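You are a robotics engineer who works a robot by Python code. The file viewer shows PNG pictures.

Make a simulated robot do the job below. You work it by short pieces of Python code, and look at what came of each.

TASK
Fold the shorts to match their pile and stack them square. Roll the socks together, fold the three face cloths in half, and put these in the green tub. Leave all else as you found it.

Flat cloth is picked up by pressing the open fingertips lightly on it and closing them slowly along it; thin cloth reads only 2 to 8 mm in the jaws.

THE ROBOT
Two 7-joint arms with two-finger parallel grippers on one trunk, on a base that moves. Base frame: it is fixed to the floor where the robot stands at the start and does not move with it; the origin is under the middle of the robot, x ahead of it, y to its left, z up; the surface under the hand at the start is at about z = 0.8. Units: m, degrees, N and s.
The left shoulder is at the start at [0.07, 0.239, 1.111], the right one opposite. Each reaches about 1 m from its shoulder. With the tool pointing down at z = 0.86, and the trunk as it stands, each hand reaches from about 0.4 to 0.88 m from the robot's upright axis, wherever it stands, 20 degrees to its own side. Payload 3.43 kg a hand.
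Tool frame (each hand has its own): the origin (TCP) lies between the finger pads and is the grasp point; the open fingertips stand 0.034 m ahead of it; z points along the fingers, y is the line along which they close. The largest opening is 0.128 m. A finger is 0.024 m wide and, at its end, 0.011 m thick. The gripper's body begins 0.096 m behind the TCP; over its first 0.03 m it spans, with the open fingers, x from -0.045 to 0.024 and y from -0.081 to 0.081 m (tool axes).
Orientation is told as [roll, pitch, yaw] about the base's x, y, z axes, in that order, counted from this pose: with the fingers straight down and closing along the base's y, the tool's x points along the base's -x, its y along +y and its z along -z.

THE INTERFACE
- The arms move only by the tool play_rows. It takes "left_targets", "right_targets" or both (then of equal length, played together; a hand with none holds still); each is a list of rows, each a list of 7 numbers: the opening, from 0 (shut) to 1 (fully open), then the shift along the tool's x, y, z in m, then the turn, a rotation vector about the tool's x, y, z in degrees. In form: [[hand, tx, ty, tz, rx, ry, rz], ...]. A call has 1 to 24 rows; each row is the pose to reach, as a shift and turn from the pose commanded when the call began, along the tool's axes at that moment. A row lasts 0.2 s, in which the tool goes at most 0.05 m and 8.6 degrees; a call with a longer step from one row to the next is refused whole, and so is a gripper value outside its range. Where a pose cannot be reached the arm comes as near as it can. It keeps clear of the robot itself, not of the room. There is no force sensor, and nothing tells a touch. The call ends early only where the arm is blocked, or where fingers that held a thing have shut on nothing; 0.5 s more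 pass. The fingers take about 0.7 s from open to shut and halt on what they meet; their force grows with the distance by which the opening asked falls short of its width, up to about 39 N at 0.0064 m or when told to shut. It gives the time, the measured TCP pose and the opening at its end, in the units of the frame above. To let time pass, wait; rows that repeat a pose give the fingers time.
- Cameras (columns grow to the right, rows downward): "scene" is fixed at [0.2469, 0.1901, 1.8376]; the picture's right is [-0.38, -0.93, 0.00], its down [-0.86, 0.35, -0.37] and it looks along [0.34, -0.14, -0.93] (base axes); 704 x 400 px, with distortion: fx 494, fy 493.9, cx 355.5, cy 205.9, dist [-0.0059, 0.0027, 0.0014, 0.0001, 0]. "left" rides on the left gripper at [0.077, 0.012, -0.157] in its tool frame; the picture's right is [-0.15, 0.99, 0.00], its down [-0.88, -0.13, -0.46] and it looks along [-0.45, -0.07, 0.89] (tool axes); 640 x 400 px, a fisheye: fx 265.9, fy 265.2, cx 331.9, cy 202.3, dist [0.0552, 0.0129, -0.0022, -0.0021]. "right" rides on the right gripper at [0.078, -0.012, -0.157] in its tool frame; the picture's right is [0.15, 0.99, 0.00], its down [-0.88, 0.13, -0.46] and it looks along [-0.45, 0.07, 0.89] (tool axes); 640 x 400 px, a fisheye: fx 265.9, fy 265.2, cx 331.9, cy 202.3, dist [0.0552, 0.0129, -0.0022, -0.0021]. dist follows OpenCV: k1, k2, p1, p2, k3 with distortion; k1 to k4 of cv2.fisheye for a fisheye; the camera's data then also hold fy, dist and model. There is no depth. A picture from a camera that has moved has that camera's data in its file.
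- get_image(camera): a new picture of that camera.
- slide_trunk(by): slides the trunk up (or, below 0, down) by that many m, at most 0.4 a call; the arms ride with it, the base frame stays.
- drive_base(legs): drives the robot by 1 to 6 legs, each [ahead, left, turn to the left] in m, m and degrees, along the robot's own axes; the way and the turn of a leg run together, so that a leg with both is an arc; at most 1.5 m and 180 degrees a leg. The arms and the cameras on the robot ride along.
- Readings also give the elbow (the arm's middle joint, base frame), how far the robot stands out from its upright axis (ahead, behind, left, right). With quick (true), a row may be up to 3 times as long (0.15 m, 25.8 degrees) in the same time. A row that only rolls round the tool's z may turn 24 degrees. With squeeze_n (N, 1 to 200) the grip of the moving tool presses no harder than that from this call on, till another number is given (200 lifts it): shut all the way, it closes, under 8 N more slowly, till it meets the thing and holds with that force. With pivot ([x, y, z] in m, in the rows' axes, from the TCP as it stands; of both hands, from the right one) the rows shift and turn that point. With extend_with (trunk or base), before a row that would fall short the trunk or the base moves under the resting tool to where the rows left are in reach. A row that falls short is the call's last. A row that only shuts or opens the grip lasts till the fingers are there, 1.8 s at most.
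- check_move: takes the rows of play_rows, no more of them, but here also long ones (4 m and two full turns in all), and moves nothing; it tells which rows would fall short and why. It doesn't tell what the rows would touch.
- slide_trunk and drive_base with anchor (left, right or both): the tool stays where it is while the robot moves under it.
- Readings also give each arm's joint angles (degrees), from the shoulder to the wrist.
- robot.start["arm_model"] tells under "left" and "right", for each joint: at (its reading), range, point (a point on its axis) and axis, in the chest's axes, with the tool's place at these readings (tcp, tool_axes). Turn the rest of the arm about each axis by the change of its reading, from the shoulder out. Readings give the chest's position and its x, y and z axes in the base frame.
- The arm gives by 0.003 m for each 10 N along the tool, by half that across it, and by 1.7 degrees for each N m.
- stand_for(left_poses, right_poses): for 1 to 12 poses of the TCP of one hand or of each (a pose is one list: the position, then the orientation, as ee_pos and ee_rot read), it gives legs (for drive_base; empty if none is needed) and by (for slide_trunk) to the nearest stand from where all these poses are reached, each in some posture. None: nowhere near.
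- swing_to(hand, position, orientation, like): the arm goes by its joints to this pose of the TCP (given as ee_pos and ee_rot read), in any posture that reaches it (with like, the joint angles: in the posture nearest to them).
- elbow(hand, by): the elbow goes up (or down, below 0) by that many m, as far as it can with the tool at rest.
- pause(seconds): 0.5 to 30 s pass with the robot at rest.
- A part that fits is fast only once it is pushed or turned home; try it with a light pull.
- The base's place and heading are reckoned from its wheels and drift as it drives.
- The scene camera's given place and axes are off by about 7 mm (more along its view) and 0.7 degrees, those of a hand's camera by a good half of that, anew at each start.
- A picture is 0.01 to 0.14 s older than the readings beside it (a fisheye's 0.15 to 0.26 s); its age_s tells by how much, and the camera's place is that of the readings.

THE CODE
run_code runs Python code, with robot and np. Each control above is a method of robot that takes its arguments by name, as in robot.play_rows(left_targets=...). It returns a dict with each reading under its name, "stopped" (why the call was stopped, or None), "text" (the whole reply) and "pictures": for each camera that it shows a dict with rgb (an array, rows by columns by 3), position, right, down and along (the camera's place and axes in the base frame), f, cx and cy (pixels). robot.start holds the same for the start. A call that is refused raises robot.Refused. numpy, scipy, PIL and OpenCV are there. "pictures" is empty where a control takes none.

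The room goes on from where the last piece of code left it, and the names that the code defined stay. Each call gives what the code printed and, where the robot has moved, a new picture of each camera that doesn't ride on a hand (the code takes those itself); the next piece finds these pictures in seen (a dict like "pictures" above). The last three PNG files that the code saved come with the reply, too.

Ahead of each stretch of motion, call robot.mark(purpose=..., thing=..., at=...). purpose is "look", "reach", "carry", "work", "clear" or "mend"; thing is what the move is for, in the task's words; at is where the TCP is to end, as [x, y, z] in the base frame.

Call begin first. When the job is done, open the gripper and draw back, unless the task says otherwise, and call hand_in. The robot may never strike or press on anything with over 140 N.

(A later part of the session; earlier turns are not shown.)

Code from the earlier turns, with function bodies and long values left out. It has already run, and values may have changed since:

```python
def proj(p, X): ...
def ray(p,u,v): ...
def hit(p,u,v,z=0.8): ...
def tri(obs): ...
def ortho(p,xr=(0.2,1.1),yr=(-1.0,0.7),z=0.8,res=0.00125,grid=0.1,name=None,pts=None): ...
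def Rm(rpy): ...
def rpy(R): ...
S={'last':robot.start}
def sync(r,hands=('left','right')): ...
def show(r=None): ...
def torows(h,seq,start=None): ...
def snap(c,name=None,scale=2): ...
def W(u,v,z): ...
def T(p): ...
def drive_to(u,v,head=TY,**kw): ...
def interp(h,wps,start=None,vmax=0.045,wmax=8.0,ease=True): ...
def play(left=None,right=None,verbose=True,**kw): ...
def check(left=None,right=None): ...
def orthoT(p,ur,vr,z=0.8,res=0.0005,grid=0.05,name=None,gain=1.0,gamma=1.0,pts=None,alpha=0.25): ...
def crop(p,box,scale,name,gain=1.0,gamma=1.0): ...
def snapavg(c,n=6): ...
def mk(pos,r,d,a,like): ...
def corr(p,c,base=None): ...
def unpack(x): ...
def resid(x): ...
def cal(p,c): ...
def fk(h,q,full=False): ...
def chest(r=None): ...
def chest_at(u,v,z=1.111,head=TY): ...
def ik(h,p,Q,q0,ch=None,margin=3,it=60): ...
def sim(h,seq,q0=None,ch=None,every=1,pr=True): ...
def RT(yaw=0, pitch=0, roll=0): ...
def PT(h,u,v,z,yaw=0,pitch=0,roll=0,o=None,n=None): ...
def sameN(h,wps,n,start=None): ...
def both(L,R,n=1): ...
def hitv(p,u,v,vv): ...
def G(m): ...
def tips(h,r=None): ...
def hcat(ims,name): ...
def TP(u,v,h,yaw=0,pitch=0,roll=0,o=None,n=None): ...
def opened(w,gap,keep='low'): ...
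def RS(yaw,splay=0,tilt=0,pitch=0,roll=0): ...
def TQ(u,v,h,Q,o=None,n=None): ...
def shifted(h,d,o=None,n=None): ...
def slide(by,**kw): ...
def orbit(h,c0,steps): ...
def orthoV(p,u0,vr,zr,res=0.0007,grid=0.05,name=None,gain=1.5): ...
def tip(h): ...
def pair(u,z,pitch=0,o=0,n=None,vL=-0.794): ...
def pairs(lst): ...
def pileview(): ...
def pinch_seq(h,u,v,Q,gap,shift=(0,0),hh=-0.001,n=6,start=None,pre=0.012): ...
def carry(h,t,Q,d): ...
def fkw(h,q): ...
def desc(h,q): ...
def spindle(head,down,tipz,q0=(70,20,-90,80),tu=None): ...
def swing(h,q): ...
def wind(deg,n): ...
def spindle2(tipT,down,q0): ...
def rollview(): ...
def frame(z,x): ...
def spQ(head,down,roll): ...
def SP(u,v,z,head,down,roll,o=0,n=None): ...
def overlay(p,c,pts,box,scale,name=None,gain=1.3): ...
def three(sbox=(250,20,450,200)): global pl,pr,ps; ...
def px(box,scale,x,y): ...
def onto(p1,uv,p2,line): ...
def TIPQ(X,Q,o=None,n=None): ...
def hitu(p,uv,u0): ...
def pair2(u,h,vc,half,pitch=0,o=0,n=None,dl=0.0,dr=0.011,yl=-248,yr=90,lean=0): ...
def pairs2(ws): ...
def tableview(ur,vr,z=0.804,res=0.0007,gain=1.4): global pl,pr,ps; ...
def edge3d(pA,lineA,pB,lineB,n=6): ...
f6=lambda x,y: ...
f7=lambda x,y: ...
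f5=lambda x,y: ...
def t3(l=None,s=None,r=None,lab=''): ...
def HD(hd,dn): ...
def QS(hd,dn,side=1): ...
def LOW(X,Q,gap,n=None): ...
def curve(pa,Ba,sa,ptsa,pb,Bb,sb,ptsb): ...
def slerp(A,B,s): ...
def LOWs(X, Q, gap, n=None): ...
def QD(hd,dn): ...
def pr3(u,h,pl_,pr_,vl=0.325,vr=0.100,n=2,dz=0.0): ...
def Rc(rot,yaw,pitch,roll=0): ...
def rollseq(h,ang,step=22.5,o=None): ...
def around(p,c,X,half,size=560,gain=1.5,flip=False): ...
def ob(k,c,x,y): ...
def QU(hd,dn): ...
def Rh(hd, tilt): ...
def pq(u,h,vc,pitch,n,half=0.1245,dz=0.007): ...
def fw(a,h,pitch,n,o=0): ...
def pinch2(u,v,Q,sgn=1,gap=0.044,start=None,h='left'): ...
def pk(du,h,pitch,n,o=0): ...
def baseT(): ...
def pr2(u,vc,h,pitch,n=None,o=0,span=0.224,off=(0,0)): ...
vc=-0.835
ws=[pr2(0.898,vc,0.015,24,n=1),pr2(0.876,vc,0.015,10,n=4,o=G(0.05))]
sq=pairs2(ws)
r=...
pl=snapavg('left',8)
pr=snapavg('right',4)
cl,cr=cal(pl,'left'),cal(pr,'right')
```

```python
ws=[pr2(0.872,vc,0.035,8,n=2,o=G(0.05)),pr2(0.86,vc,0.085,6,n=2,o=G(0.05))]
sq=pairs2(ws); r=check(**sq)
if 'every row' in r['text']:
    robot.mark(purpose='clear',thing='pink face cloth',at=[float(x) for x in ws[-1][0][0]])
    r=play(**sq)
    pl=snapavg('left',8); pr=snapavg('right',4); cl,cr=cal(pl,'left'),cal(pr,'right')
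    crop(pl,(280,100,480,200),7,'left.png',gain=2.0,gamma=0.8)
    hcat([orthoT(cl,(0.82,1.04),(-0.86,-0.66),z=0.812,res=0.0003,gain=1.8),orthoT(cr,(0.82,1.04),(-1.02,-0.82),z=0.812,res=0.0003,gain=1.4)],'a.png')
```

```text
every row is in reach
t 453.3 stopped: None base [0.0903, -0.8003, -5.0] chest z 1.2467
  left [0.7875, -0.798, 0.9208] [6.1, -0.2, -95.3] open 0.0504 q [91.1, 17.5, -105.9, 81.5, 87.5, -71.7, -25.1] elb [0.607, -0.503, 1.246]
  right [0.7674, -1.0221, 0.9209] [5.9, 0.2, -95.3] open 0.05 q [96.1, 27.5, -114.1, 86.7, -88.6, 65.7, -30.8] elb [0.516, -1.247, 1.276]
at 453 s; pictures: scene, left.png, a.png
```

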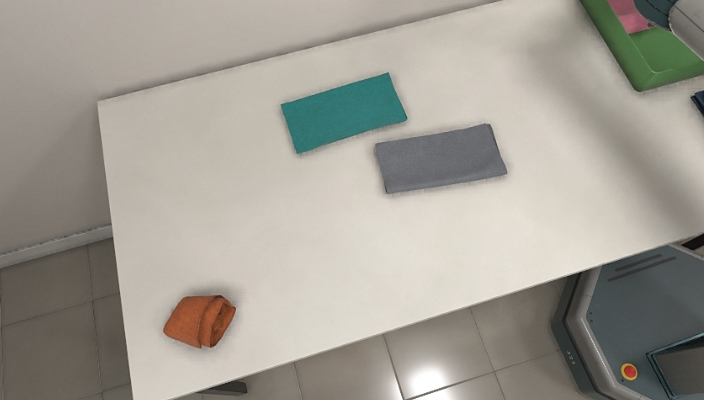

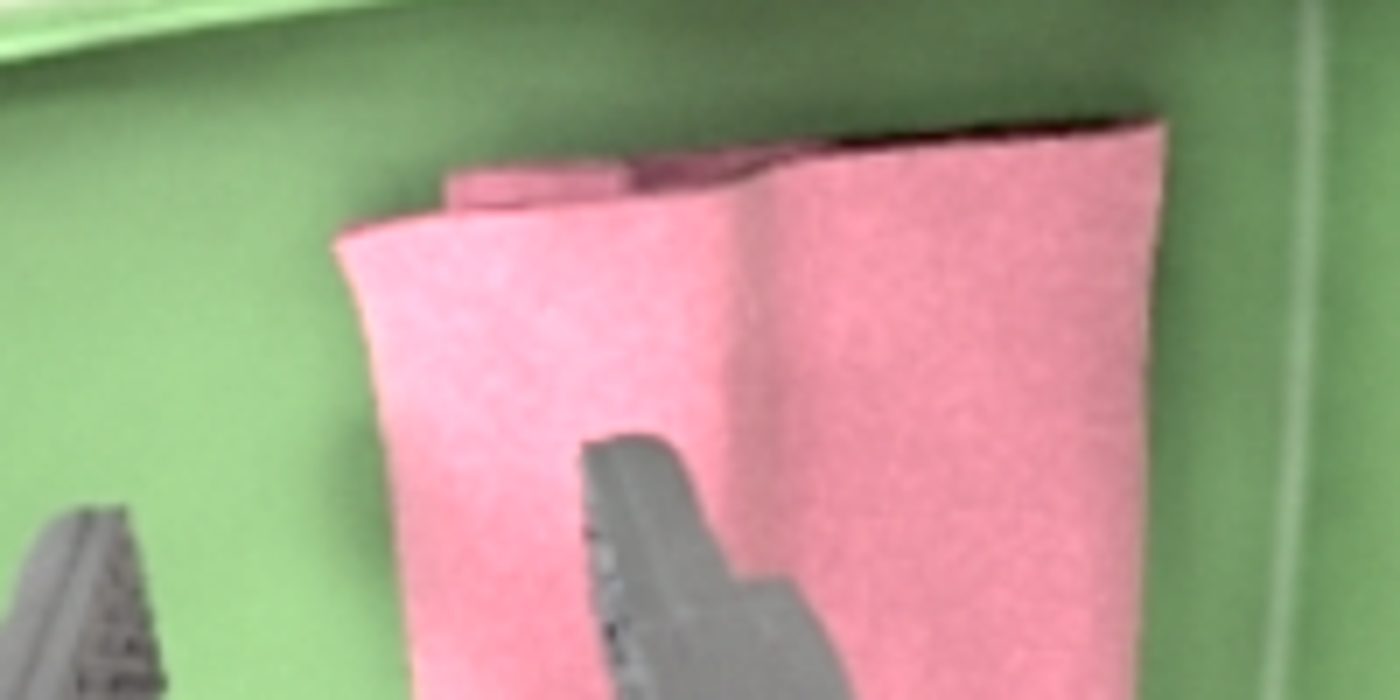

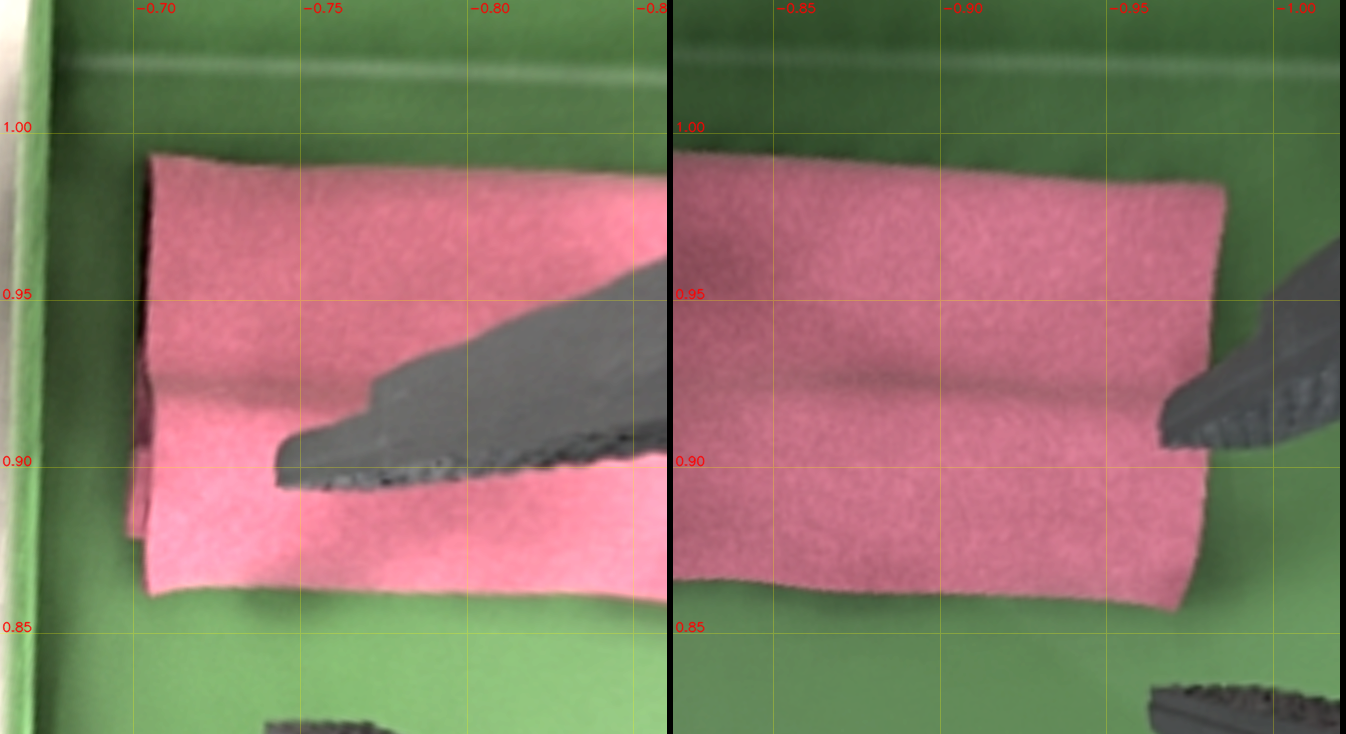

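```python
FL=0.003
def pinchF(h,u,v,Q,sgn,gap=0.042,fl=0.0,start=None,pre=True):
    c=u+sgn*(gap/2-0.002)
    w=([TQ(c,v,fl+0.045,Q,G(gap),3)] if pre else [])+[TQ(c,v,fl+0.016,Q,G(gap),2),TQ(c,v,fl+0.0008,Q,G(gap),2)]
    s=interp(h,w,start=start); s+=[s[-1]]
    s2=interp(h,[TQ(c+sgn*0.010,v,fl+0.0015,Q,0,6)],start=s[-1]); s2+=[s2[-1]]
    return s,s2
Qm=Rc(0,-90,-4)
L1,L2=pinchF('left',0.992,-0.730,Qm,-1,fl=FL); R1,R2=pinchF('right',0.987,-0.958,Qm,-1,fl=FL)
print(len(L1),len(R1))
r=check(left=L1+L2,right=R1+R2)
sim('left',L1,every=3); sim('right',R1,every=3)
print(S['last']['text'][:1500])
```

```text
8 8
left hand would fall short: row 3, 4, 5, 6, 7, 8, 9, 10, 11, 12, 13, 14, 15 (row 3: the arm is stretched; short by 0.017 m and 1.0 degrees; no clear posture reaches the last pose from here; it does with the base 0.1 m ahead and 0.0 to the left; it does with the tool turned by [-3.0, -30.0, 0.0] degrees about the base axes; with extend_with the robot looks for a place from which the rows are in reach)
right hand would fall short: row 5, 6, 7, 8, 9, 10 (row 5: the arm is stretched; short by 0.008 m and 0.0 degrees; another posture of the arm reaches the last pose; with extend_with the robot looks for a place from which the rows are in reach)
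left 0 [ 0.896 -0.725  0.909] [  86.   13. -100.   65.   89.  -77.  -37.] err 0.0 0.0 elb [ 0.66 -0.48  1.21]
left 3 [ 0.975 -0.73   0.869] [ 80.  -5. -94.  19.  91. -82. -66.] err 0.0212 1.4 elb [ 0.65 -0.62  1.17]
left 6 [ 0.975 -0.73   0.84 ] [ 77.  -5. -92.  19.  88. -80. -66.] err 0.0263 1.6 elb [ 0.65 -0.61  1.15]
left 7 [ 0.975 -0.73   0.84 ] [ 77.  -5. -91.  19.  88. -80. -66.] err 0.0263 1.6 elb [ 0.65 -0.61  1.15]
right 0 [ 0.894 -0.951  0.909] [  88.   24. -104.   72.  -89.   74.  -42.] err 0.0 0.0 elb [ 0.64 -1.17  1.23]
right 3 [ 0.97  -0.958  0.869] [ 80.   0. -95.  12. -87.  83. -78.] err 0.0 0.0 elb [ 0.66 -1.    1.17]
right 6 [ 0.97  -0.958  0.84 ] [ 77.   2. -92.  16. -90.  81. -76.] err 0.0056 0.3 elb [ 0.65 -1.01  1.15]
right 7 [ 0.97  -0.958  0.84 ] [ 77.   2. -92.  16. -91.  81. -76.] err 0.0056 0.3 elb [ 0.65 -1.01  1.15]
time_s: 453.3
left_ee_pos: [0.7875, -0.798, 0.9208]
left_ee_rot: [6.1, -0.2, -95.3]
left_opening: 0.0504
left_joint angles: [91.1, 17.5, -105.9, 81.5, 87.5, -71.7, -25.1]
left_elbow: [0.607, -0.503, 1.246]
right_ee_pos: [0.7674, -1.0221, 0.9209]
right_ee_rot: [5.9, 0.2, -95.3]
right_opening: 0.05
right_joint angles: [96.1, 27.5, -114.1, 86.7, -88.6, 65.7, -30.8]
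right_elbow: [0.516, -1.247, 1.276]
left joints allow a turn about the tool's z of: [140.0, -200.0]
right joints allow a turn about the tool's z of: [200.0, -140.0]
trunk travel left (down, up): [-0.727, 0.213]
robot x, y, heading: [0.0903, -0.8003, -5.0]
stands out: [0.75, 0.3, 0.42, 0.5]
chest position: [0.0973, -0.7986, 1.2467]
chest axes: [[0.9961, -0.0883, -0.0051], [0.0883, 0.9961, 0.0003], [0.005, -0.0008, 1.0]]
at 453 s; pictures: scene
```

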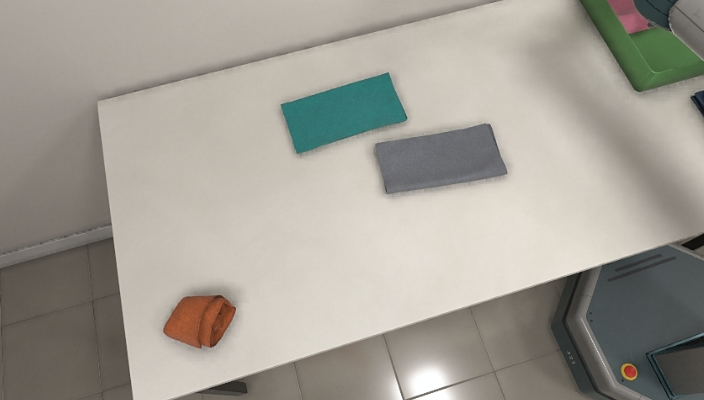

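```python
g=0.042
def sq_drag(h,ue,v):
    c=ue-(g/2-0.002)
    return interp(h,[TP(c-0.03,v,FL+0.05,-90,9,o=G(g),n=3),TP(c,v,FL+0.02,-90,9,o=G(g),n=2),TP(c,v,FL+0.0075,-90,9,o=G(g),n=2),TP(c,v,FL+0.0075,-90,9,o=G(g),n=1),TP(c-0.07,v,FL+0.0012,-90,-4,o=G(g),n=5)])
L1=sq_drag('left',0.993,-0.731); R1=sq_drag('right',0.988,-0.958)
r=check(left=L1,right=R1)
if 'every row' in r['text']:
    robot.mark(purpose='mend',thing='pink face cloth',at=[float(x) for x in L1[-1][0]])
    r=play(left=L1,right=R1)
    pl=snapavg('left',4); pr=snapavg('right',4); cl,cr=cal(pl,'left'),cal(pr,'right')
    hcat([crop(pl,(180,90,440,240),3,None,gain=1.8),crop(pr,(180,90,440,240),3,None,gain=1.4)],'b.png')
    hcat([orthoT(cl,(0.76,1.0),(-0.84,-0.66),z=0.812,res=0.0003,gain=1.8),orthoT(cr,(0.76,1.0),(-1.02,-0.84),z=0.812,res=0.0003,gain=1.4)],'a.png')
    for h in('left','right'): print(h,T(tip(h)))
```

```text
every row is in reach
t 456.3 stopped: None base [0.0903, -0.8003, -5.0] chest z 1.2457
  left [0.8391, -0.8119, 0.8449] [-3.2, -0.1, -95.4] open 0.041 q [81.0, 5.4, -101.9, 47.2, 94.2, -76.7, -48.5] elb [0.604, -0.594, 1.172]
  right [0.8125, -1.0366, 0.8444] [-3.8, 0.2, -95.3] open 0.0418 q [84.9, 18.6, -109.8, 57.7, -79.9, 72.0, -52.0] elb [0.542, -1.186, 1.198]
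left [ 0.904  -0.731   0.8062]
right [ 0.899  -0.958   0.8062]
at 456 s; pictures: scene, b.png, a.png
```

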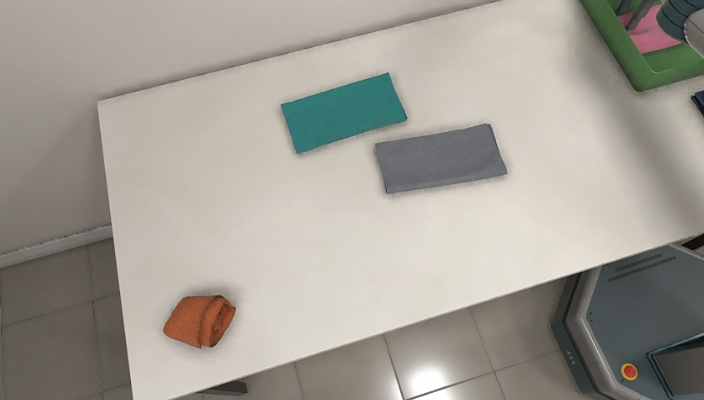

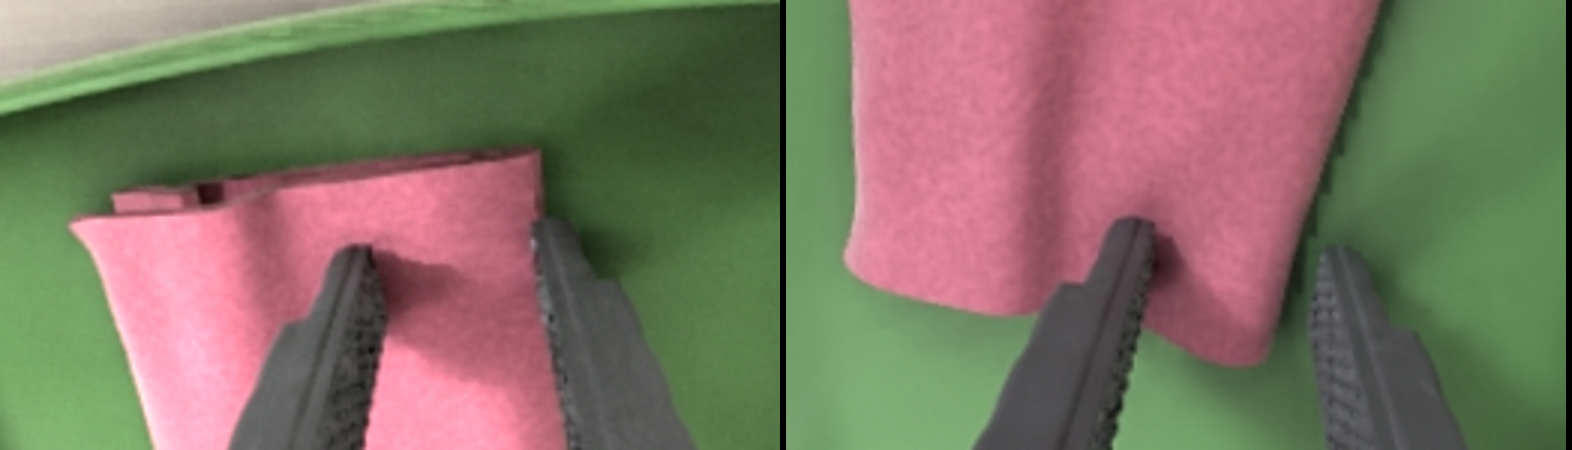

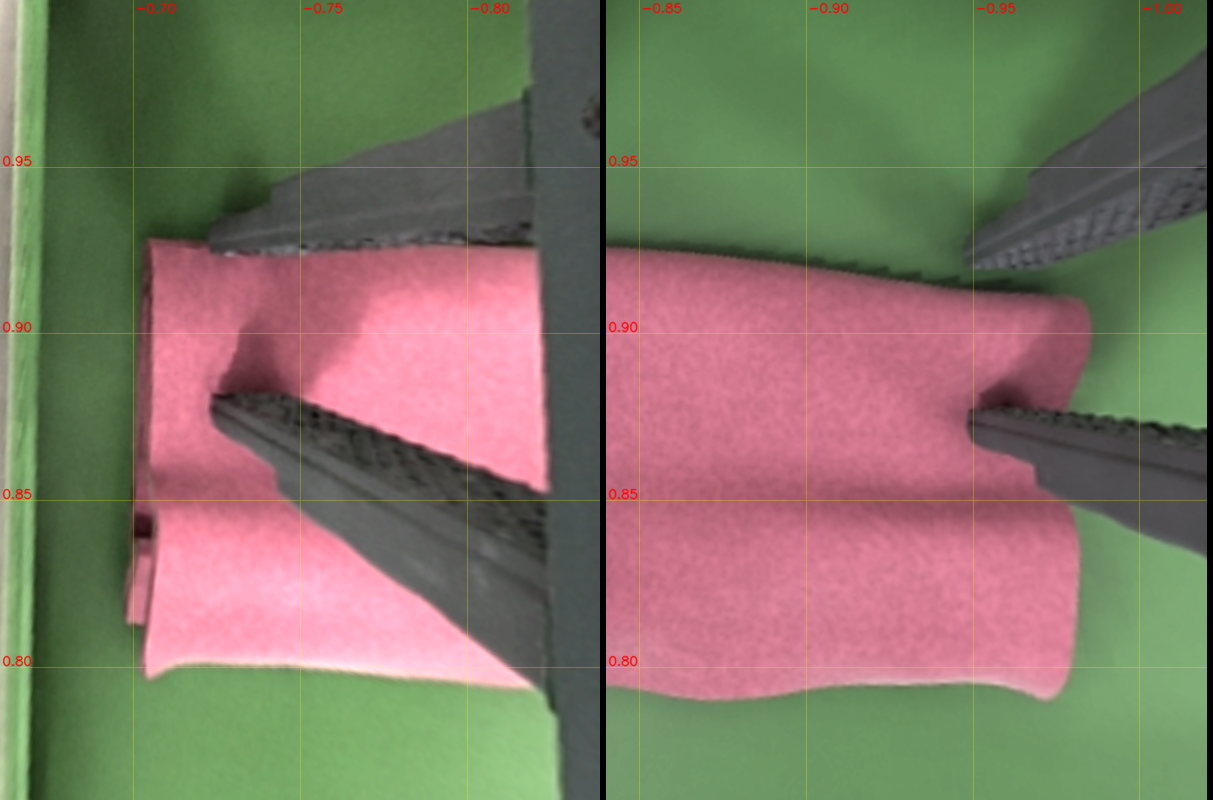

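```python
uL,uR=0.904,0.899; vL,vR=-0.731,-0.958
def pp(du,h,pitch,n=None,o=0): return TP(uL+du,vL,h,-90,pitch,o=o,n=n),TP(uR+du,vR,h,-90,pitch,o=o,n=n)
sq=pairs2([pp(-0.010,FL+0.0015,-4,6),pp(-0.010,FL+0.0015,-4,1)])
robot.mark(purpose='mend',thing='pink face cloth',at=[float(x) for x in sq['left'][-1][0]])
r=play(**sq)
pl=snap('left'); pr=snap('right')
hcat([crop(pl,(200,90,440,240),3,None,gain=1.8),crop(pr,(200,90,440,240),3,None,gain=1.4)],'a.png')
if not r['bad'] and min(r['left_opening'],r['right_opening'])>0.0033:
    sq=pairs2([pp(-0.03,0.05,-4,3)])
    robot.mark(purpose='mend',thing='pink face cloth',at=[float(x) for x in sq['left'][-1][0]])
    r=play(**sq)
    pl=snap('left'); pr=snap('right')
    hcat([crop(pl,(200,90,440,240),3,None,gain=1.8),crop(pr,(200,90,440,240),3,None,gain=1.4)],'b.png')
```

```text
t 458.1 stopped: None base [0.0904, -0.8003, -5.0] chest z 1.2455
  left [0.8283, -0.8115, 0.8453] [-3.4, 0.1, -95.4] open 0.0083 q [81.3, 6.7, -102.1, 51.0, 93.6, -76.8, -45.8] elb [0.605, -0.585, 1.174]
  right [0.8029, -1.0356, 0.8451] [-3.8, 0.3, -95.4] open 0.0094 q [86.0, 19.7, -111.7, 61.1, -79.1, 70.6, -50.1] elb [0.54, -1.194, 1.205]
t 459.2 stopped: None base [0.0902, -0.8003, -5.0] chest z 1.2452
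  left [0.8068, -0.8084, 0.8858] [-3.7, 0.1, -95.4] open 0.0079 q [85.7, 10.8, -102.9, 62.3, 95.3, -78.1, -39.3] elb [0.61, -0.554, 1.206]
  right [0.7809, -1.0338, 0.886] [-3.9, 0.3, -95.3] open 0.009 q [90.6, 23.4, -111.7, 71.1, -79.3, 72.2, -44.5] elb [0.531, -1.22, 1.237]
at 459 s; pictures: scene, a.png, b.png
```

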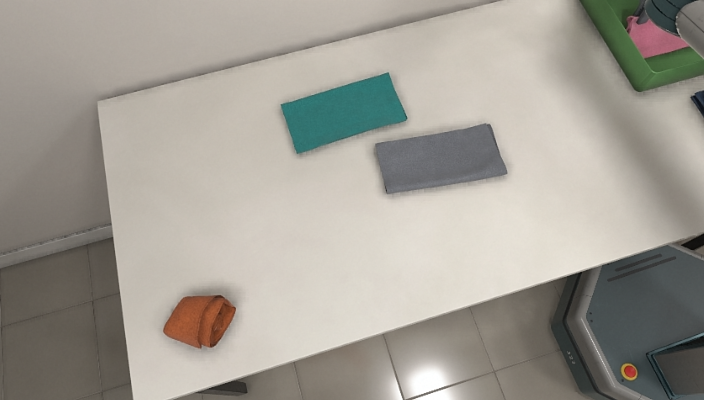

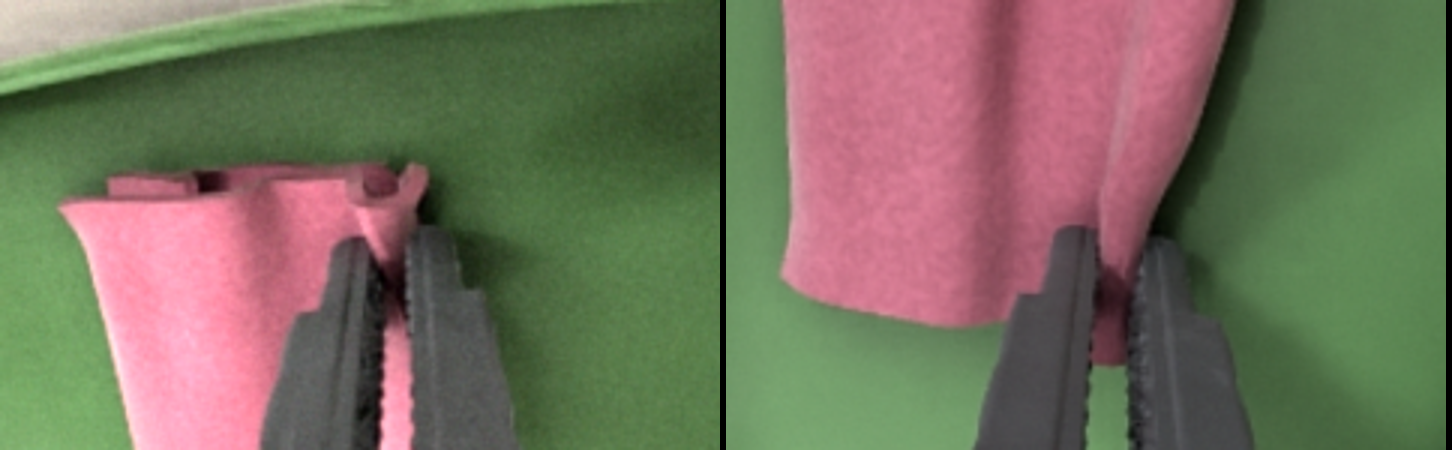

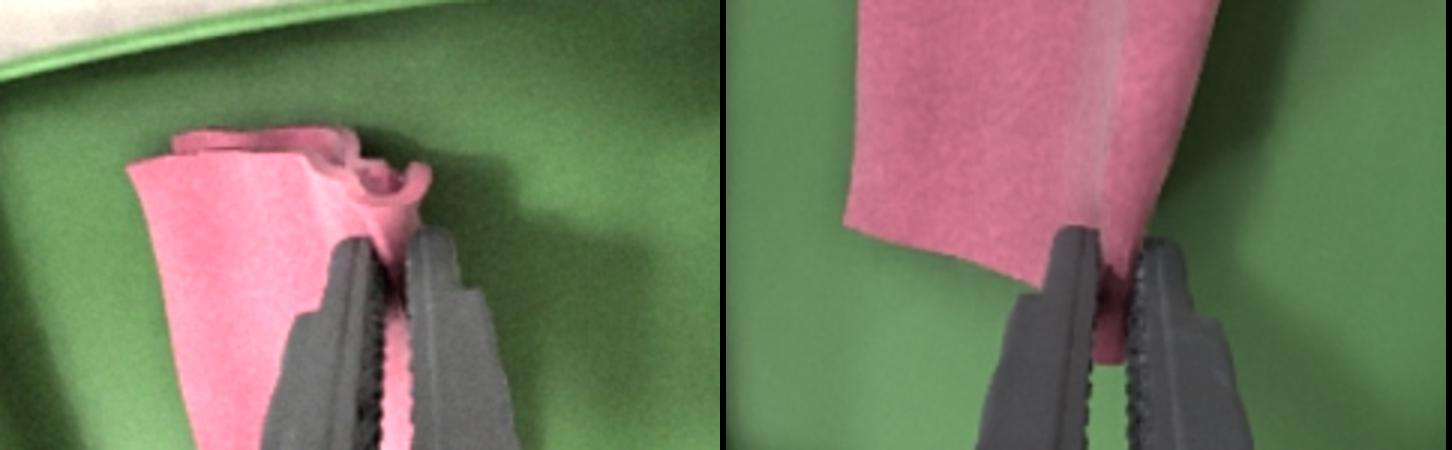

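```python
sq=pairs2([pp(-0.075,0.10,-5,2),pp(-0.12,0.145,-6,3)])
r=check(**sq)
if 'every row' in r['text']:
    robot.mark(purpose='mend',thing='pink face cloth',at=[float(x) for x in sq['left'][-1][0]])
    r=play(**sq)
    pl=snapavg('left',3); pr=snap('right'); ps=snap('scene')
    crop(pl,(270,100,390,190),9,'left.png',gain=1.6); crop(pr,(200,0,440,260),3,'right.png',gain=1.4); crop(ps,(570,0,704,100),8,'c.png',gain=1.4)
```

```text
every row is in reach
t 460.7 stopped: None base [0.0902, -0.8003, -5.0] chest z 1.2472
  left [0.7182, -0.8008, 0.981] [-5.8, 0.2, -95.3] open 0.0079 q [93.8, 18.8, -100.5, 87.0, 99.2, -83.3, -23.5] elb [0.605, -0.495, 1.27]
  right [0.6924, -1.0259, 0.9804] [-5.9, 0.1, -95.3] open 0.009 q [100.5, 31.7, -110.9, 94.3, -76.9, 77.1, -31.2] elb [0.497, -1.274, 1.3059]
at 461 s; pictures: scene, left.png, right.png, c.png
```

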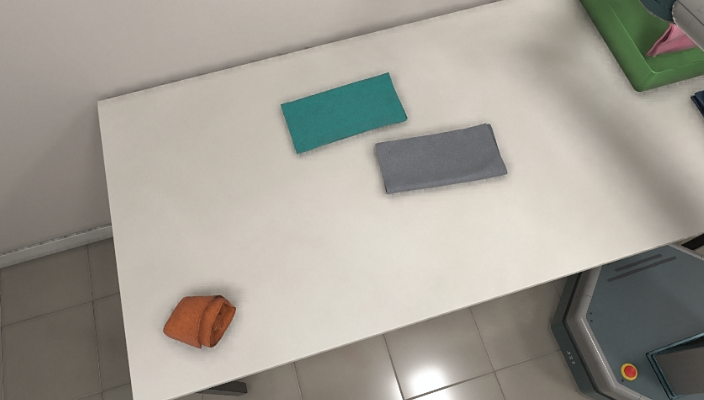

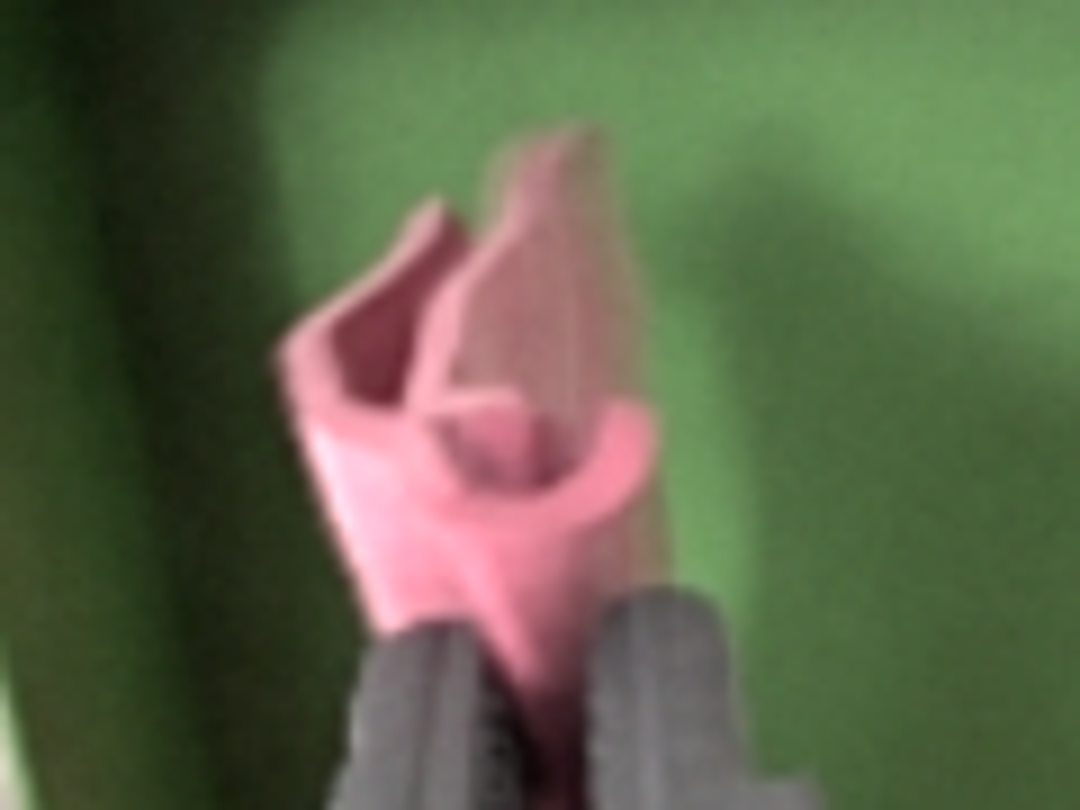

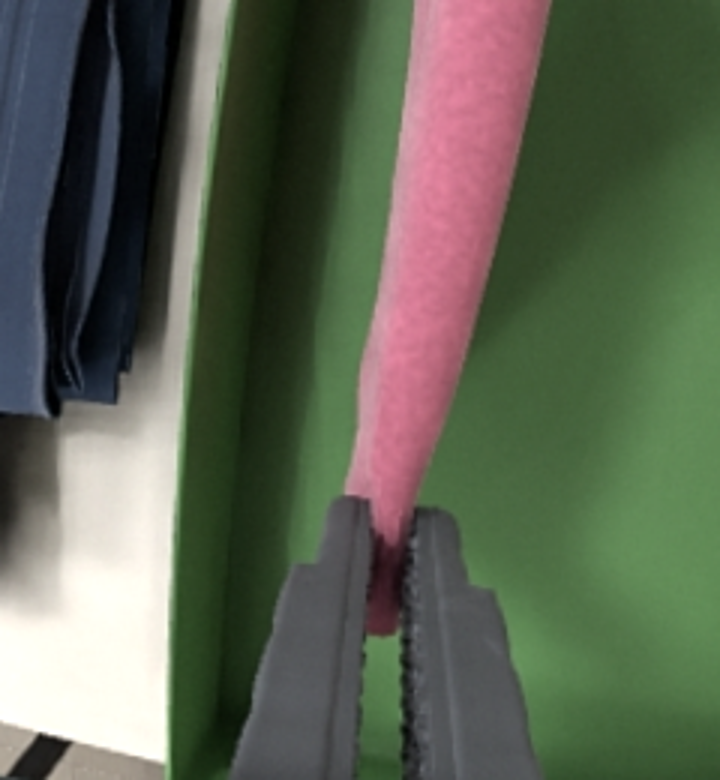

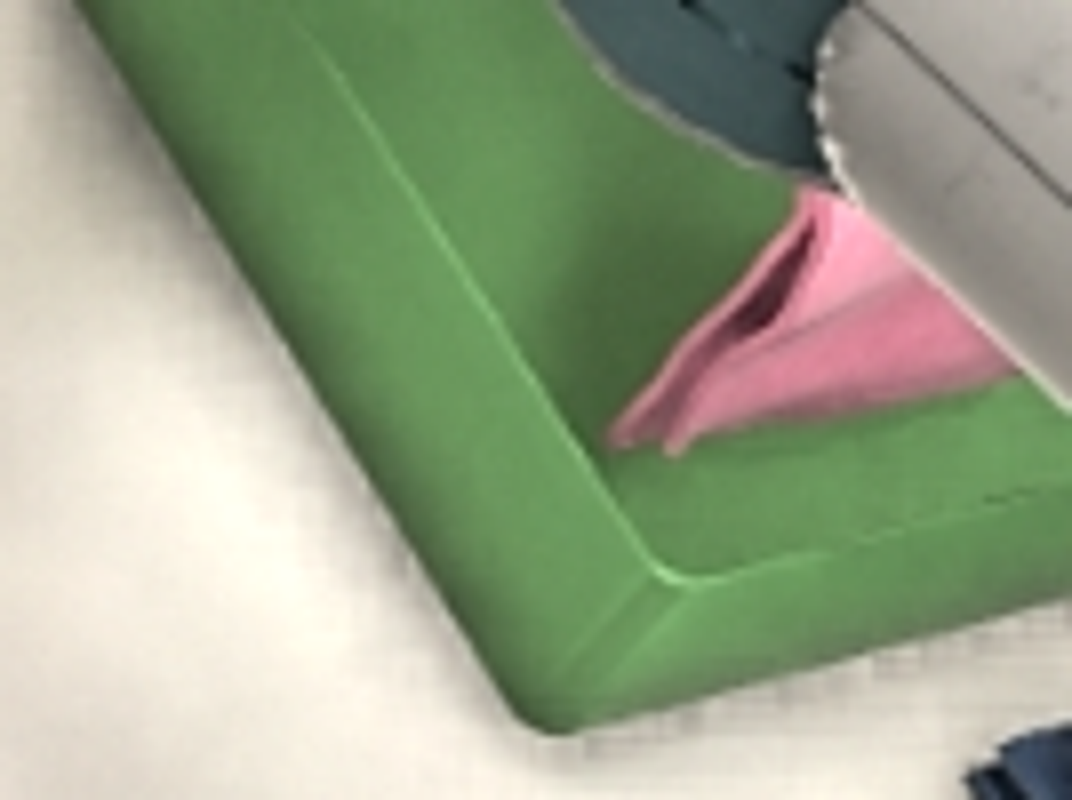

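```python
pl=snapavg('left',3); ps=snapavg('scene',3); cl=cal(pl,'left'); cs=cal(ps,'scene')
crop(pl,(270,100,390,190),9,'left.png',gain=1.6)
for a,b in(((318.9,122.2),(654.4,56.9)),((335.5,113.9),(646.5,55.4))):
    try: 
        X=tri([(cl,)+a,(cs,)+b]); print(X, T(X[0]) if isinstance(X,tuple) else T(X))
    except Exception as e: print('err',e)
print(T(tip('left')))
```

```text
(array([ 0.69744665, -0.76525059,  0.85000702]), [0.006560578473397032, 0.006560578473397153]) [ 0.76393288 -0.69888973  0.85000702]
(array([ 0.71525114, -0.76300161,  0.83581354]), [0.0059831699824973005, 0.005983169982497538]) [ 0.78146026 -0.69503634  0.83581354]
[ 0.784 -0.731  0.947]
at 463 s; pictures: left.png
```

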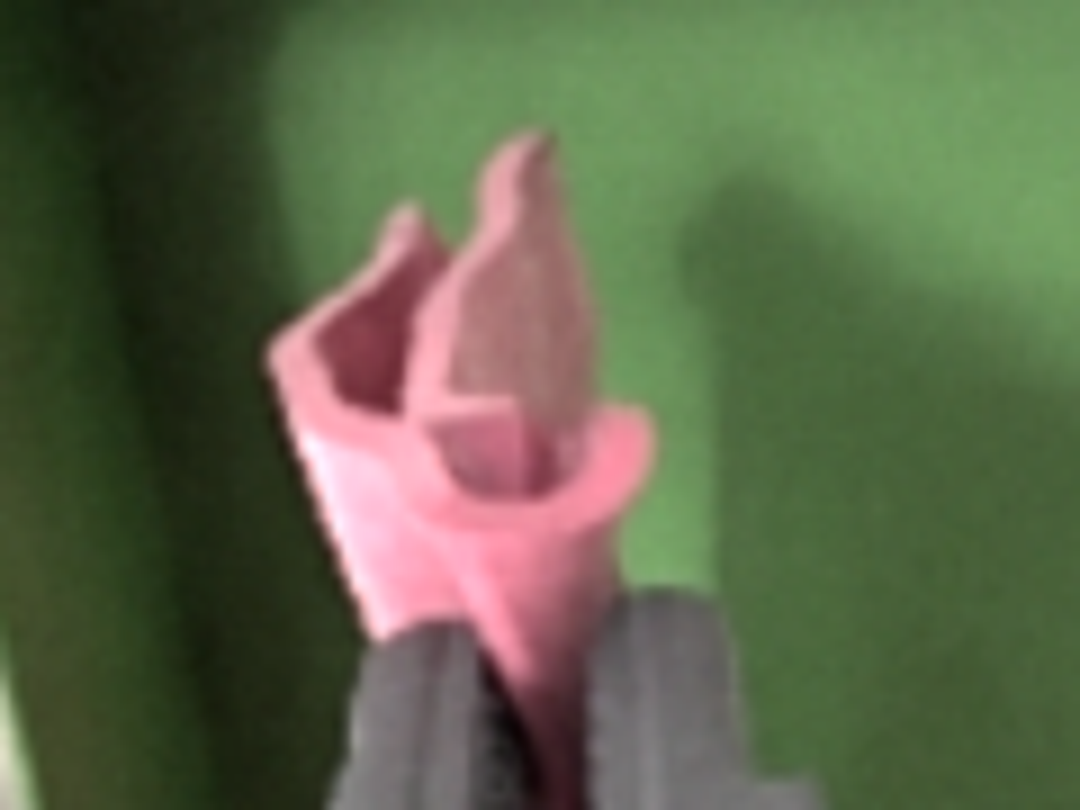

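```python
def pa(u,h,pitch,n=None,o=0,d=-0.003): return TP(u,vL,h,-90,pitch,o=o,n=n),TP(u+d,vR,h,-90,pitch,o=o,n=n)
sq=pairs2([pa(0.748,0.128,-8,2),pa(0.752,0.116,-9,1),pa(0.778,0.092,-11,2),pa(0.803,0.062,-13,2),pa(0.821,0.035,-15,2),pa(0.829,0.018,-15,2)])
r=check(**sq)
if 'every row' in r['text']:
    robot.mark(purpose='carry',thing='pink face cloth',at=[float(x) for x in sq['left'][-1][0]])
    r=play(**sq)
    pl=snapavg('left',3); pr=snapavg('right',3); cl,cr=cal(pl,'left'),cal(pr,'right')
    hcat([crop(pl,(160,90,420,240),3,None,gain=1.8),crop(pr,(160,90,420,240),3,None,gain=1.4)],'b.png')
    hcat([orthoT(cl,(0.68,0.92),(-0.84,-0.66),z=0.812,res=0.0003,gain=1.8),orthoT(cr,(0.68,0.92),(-1.02,-0.84),z=0.812,res=0.0003,gain=1.4)],'a.png')
```

```text
every row is in reach
t 465.4 stopped: None base [0.0903, -0.8003, -5.0] chest z 1.2546
  left [0.7687, -0.8048, 0.8534] [-14.9, -0.2, -95.3] open 0.0079 q [80.2, 8.9, -100.6, 56.1, 99.6, -84.4, -43.9] elb [0.604, -0.568, 1.176]
  right [0.7447, -1.0308, 0.8528] [-15.0, 0.0, -95.1] open 0.009 q [85.3, 21.2, -110.8, 65.0, -74.1, 78.7, -49.4] elb [0.535, -1.204, 1.209]
at 465 s; pictures: scene, b.png, a.png
```

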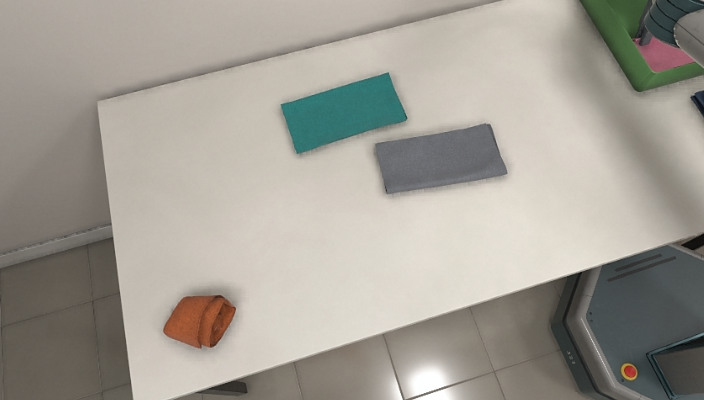

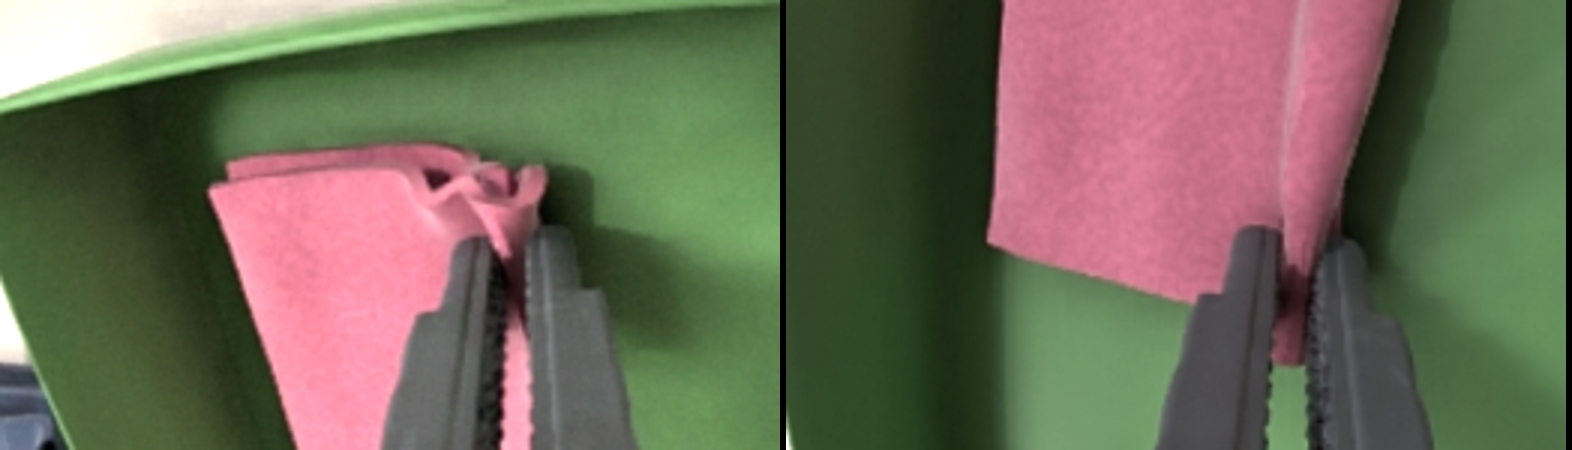

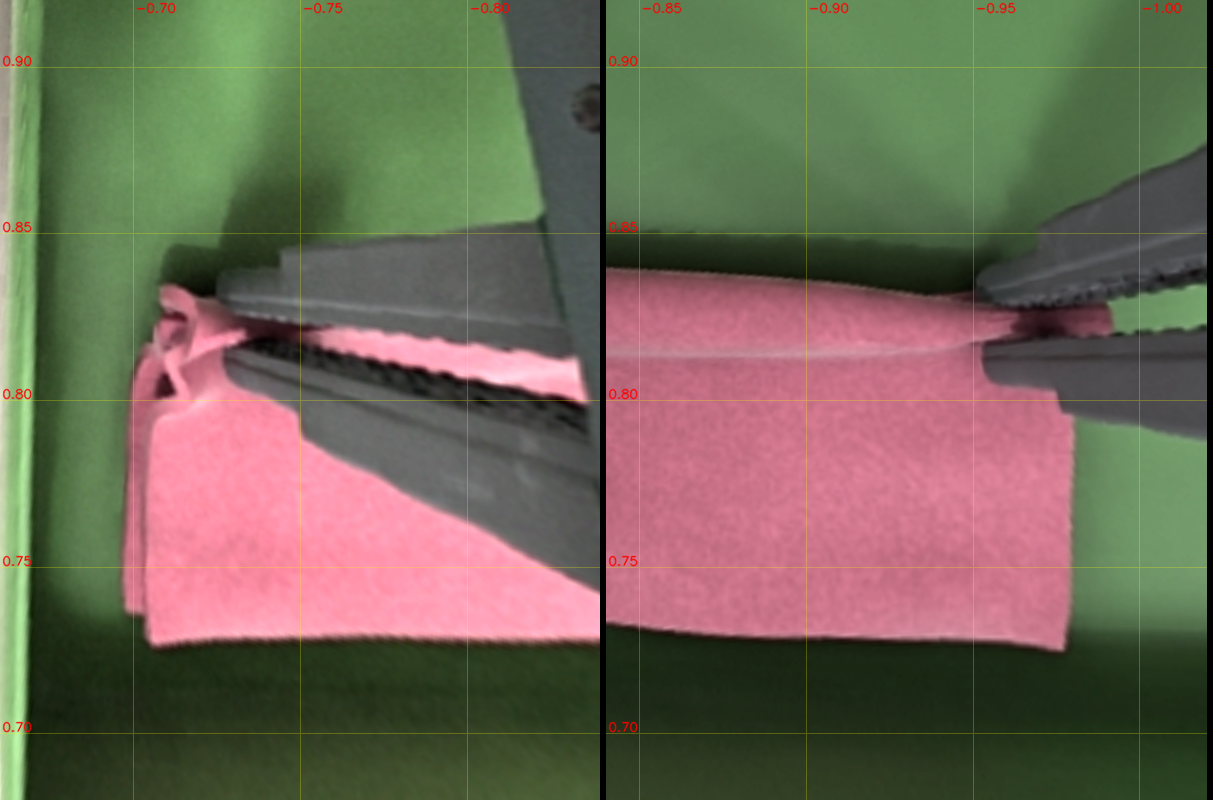

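```python
sq=pairs2([pa(0.834,0.017,-13,1),pa(0.859,0.016,-8,4,o=G(0.054))])
r=check(**sq)
if 'every row' in r['text']:
    robot.mark(purpose='clear',thing='pink face cloth',at=[float(x) for x in sq['left'][-1][0]])
    r=play(**sq)
    pl=snapavg('left',3); pr=snapavg('right',3); cl,cr=cal(pl,'left'),cal(pr,'right')
    hcat([crop(pl,(160,90,420,240),3,None,gain=1.8),crop(pr,(160,90,420,240),3,None,gain=1.4)],'b.png')
    hcat([orthoT(cl,(0.68,0.92),(-0.84,-0.66),z=0.812,res=0.0003,gain=1.8),orthoT(cr,(0.68,0.92),(-1.02,-0.84),z=0.812,res=0.0003,gain=1.4)],'a.png')
```

```text
every row is in reach
t 466.9 stopped: None base [0.0903, -0.8003, -5.0] chest z 1.2546
  left [0.7947, -0.8073, 0.852] [-8.0, 0.0, -95.2] open 0.0536 q [80.7, 9.2, -100.9, 57.2, 94.8, -79.7, -42.5] elb [0.605, -0.566, 1.18]
  right [0.7705, -1.0329, 0.852] [-7.9, -0.1, -95.1] open 0.054 q [85.9, 21.6, -111.1, 66.3, -78.7, 73.4, -47.5] elb [0.534, -1.207, 1.214]
at 467 s; pictures: scene, b.png, a.png
```

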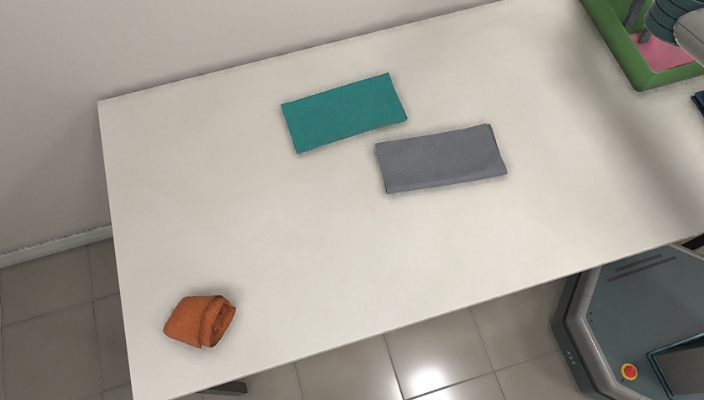

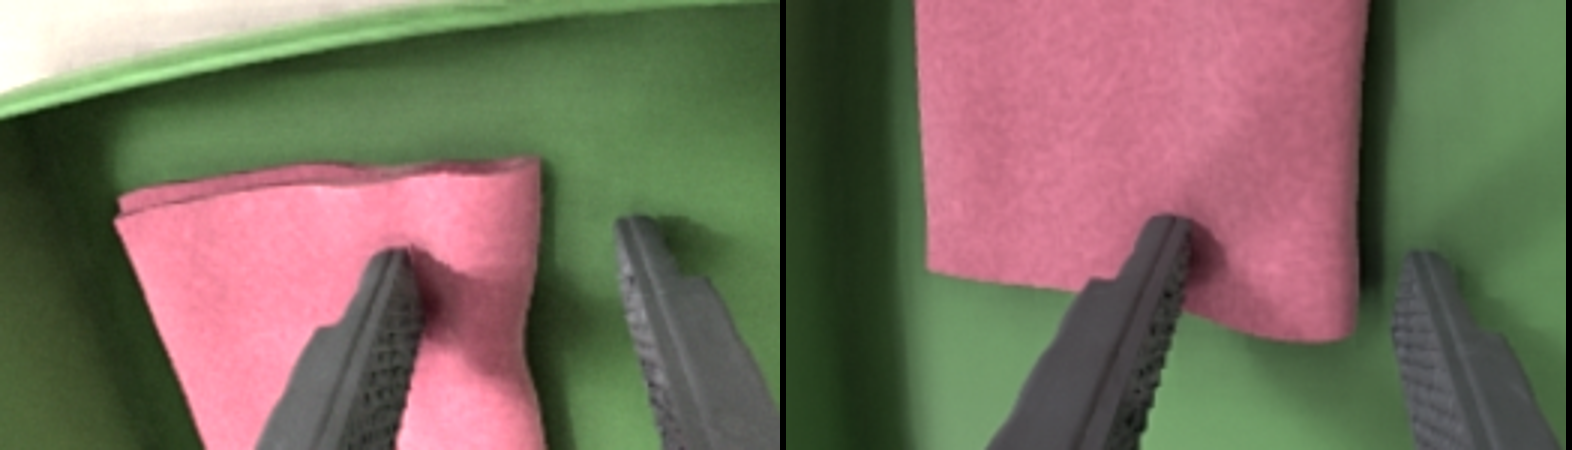

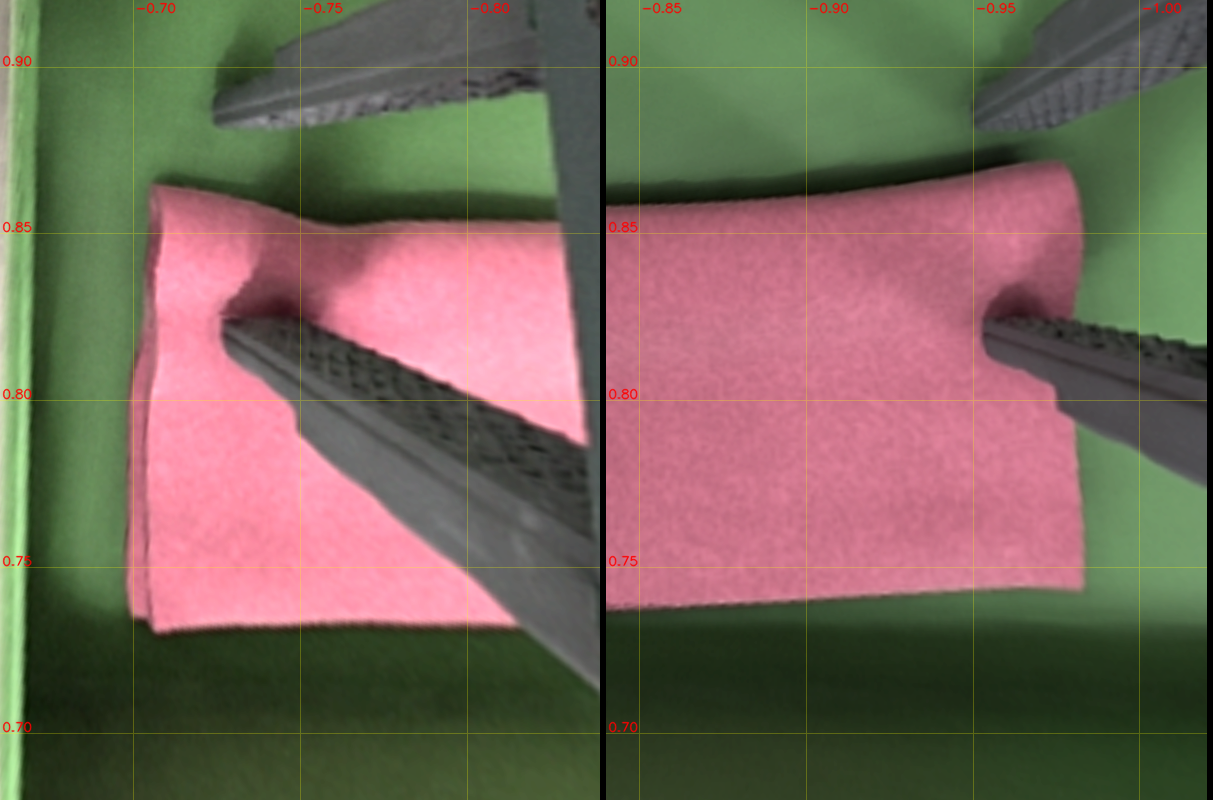

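```python
sq=pairs2([pa(0.861,0.04,-6,2,o=G(0.054)),pa(0.83,0.125,0,3,o=G(0.044))])
r=check(**sq)
if 'every row' in r['text']:
    robot.mark(purpose='clear',thing='pink face cloth',at=[float(x) for x in sq['left'][-1][0]])
    r=play(**sq)
    pl=snapavg('left',6); pr=snapavg('right',6); ps=snapavg('scene',4); cl,cr=cal(pl,'left'),cal(pr,'right')
    hcat([crop(pl,(220,90,400,200),4,None,gain=1.6),crop(ps,(600,0,704,100),6,None,gain=1.4)],'b.png')
    hcat([orthoT(cl,(0.68,0.92),(-0.88,-0.66),z=0.812,res=0.0003,gain=1.6),orthoT(cr,(0.68,0.92),(-1.02,-0.80),z=0.812,res=0.0003,gain=1.4)],'a.png')
    orthoT(cal(ps,'scene'),(0.55,1.0),(-0.32,0.26),z=0.808,res=0.0005,gain=1.2,name='c.png')
```

```text
every row is in reach
t 468.4 stopped: None base [0.0902, -0.8003, -5.0] chest z 1.2537
  left [0.7599, -0.804, 0.9605] [0.2, 0.1, -95.3] open 0.0439 q [91.3, 17.6, -100.7, 82.4, 92.1, -79.8, -25.6] elb [0.607, -0.504, 1.257]
  right [0.7364, -1.0302, 0.9606] [0.1, -0.2, -95.1] open 0.0443 q [97.8, 29.9, -111.1, 89.3, -83.2, 73.0, -32.8] elb [0.506, -1.263, 1.295]
at 468 s; pictures: scene, b.png, a.png, c.png
```

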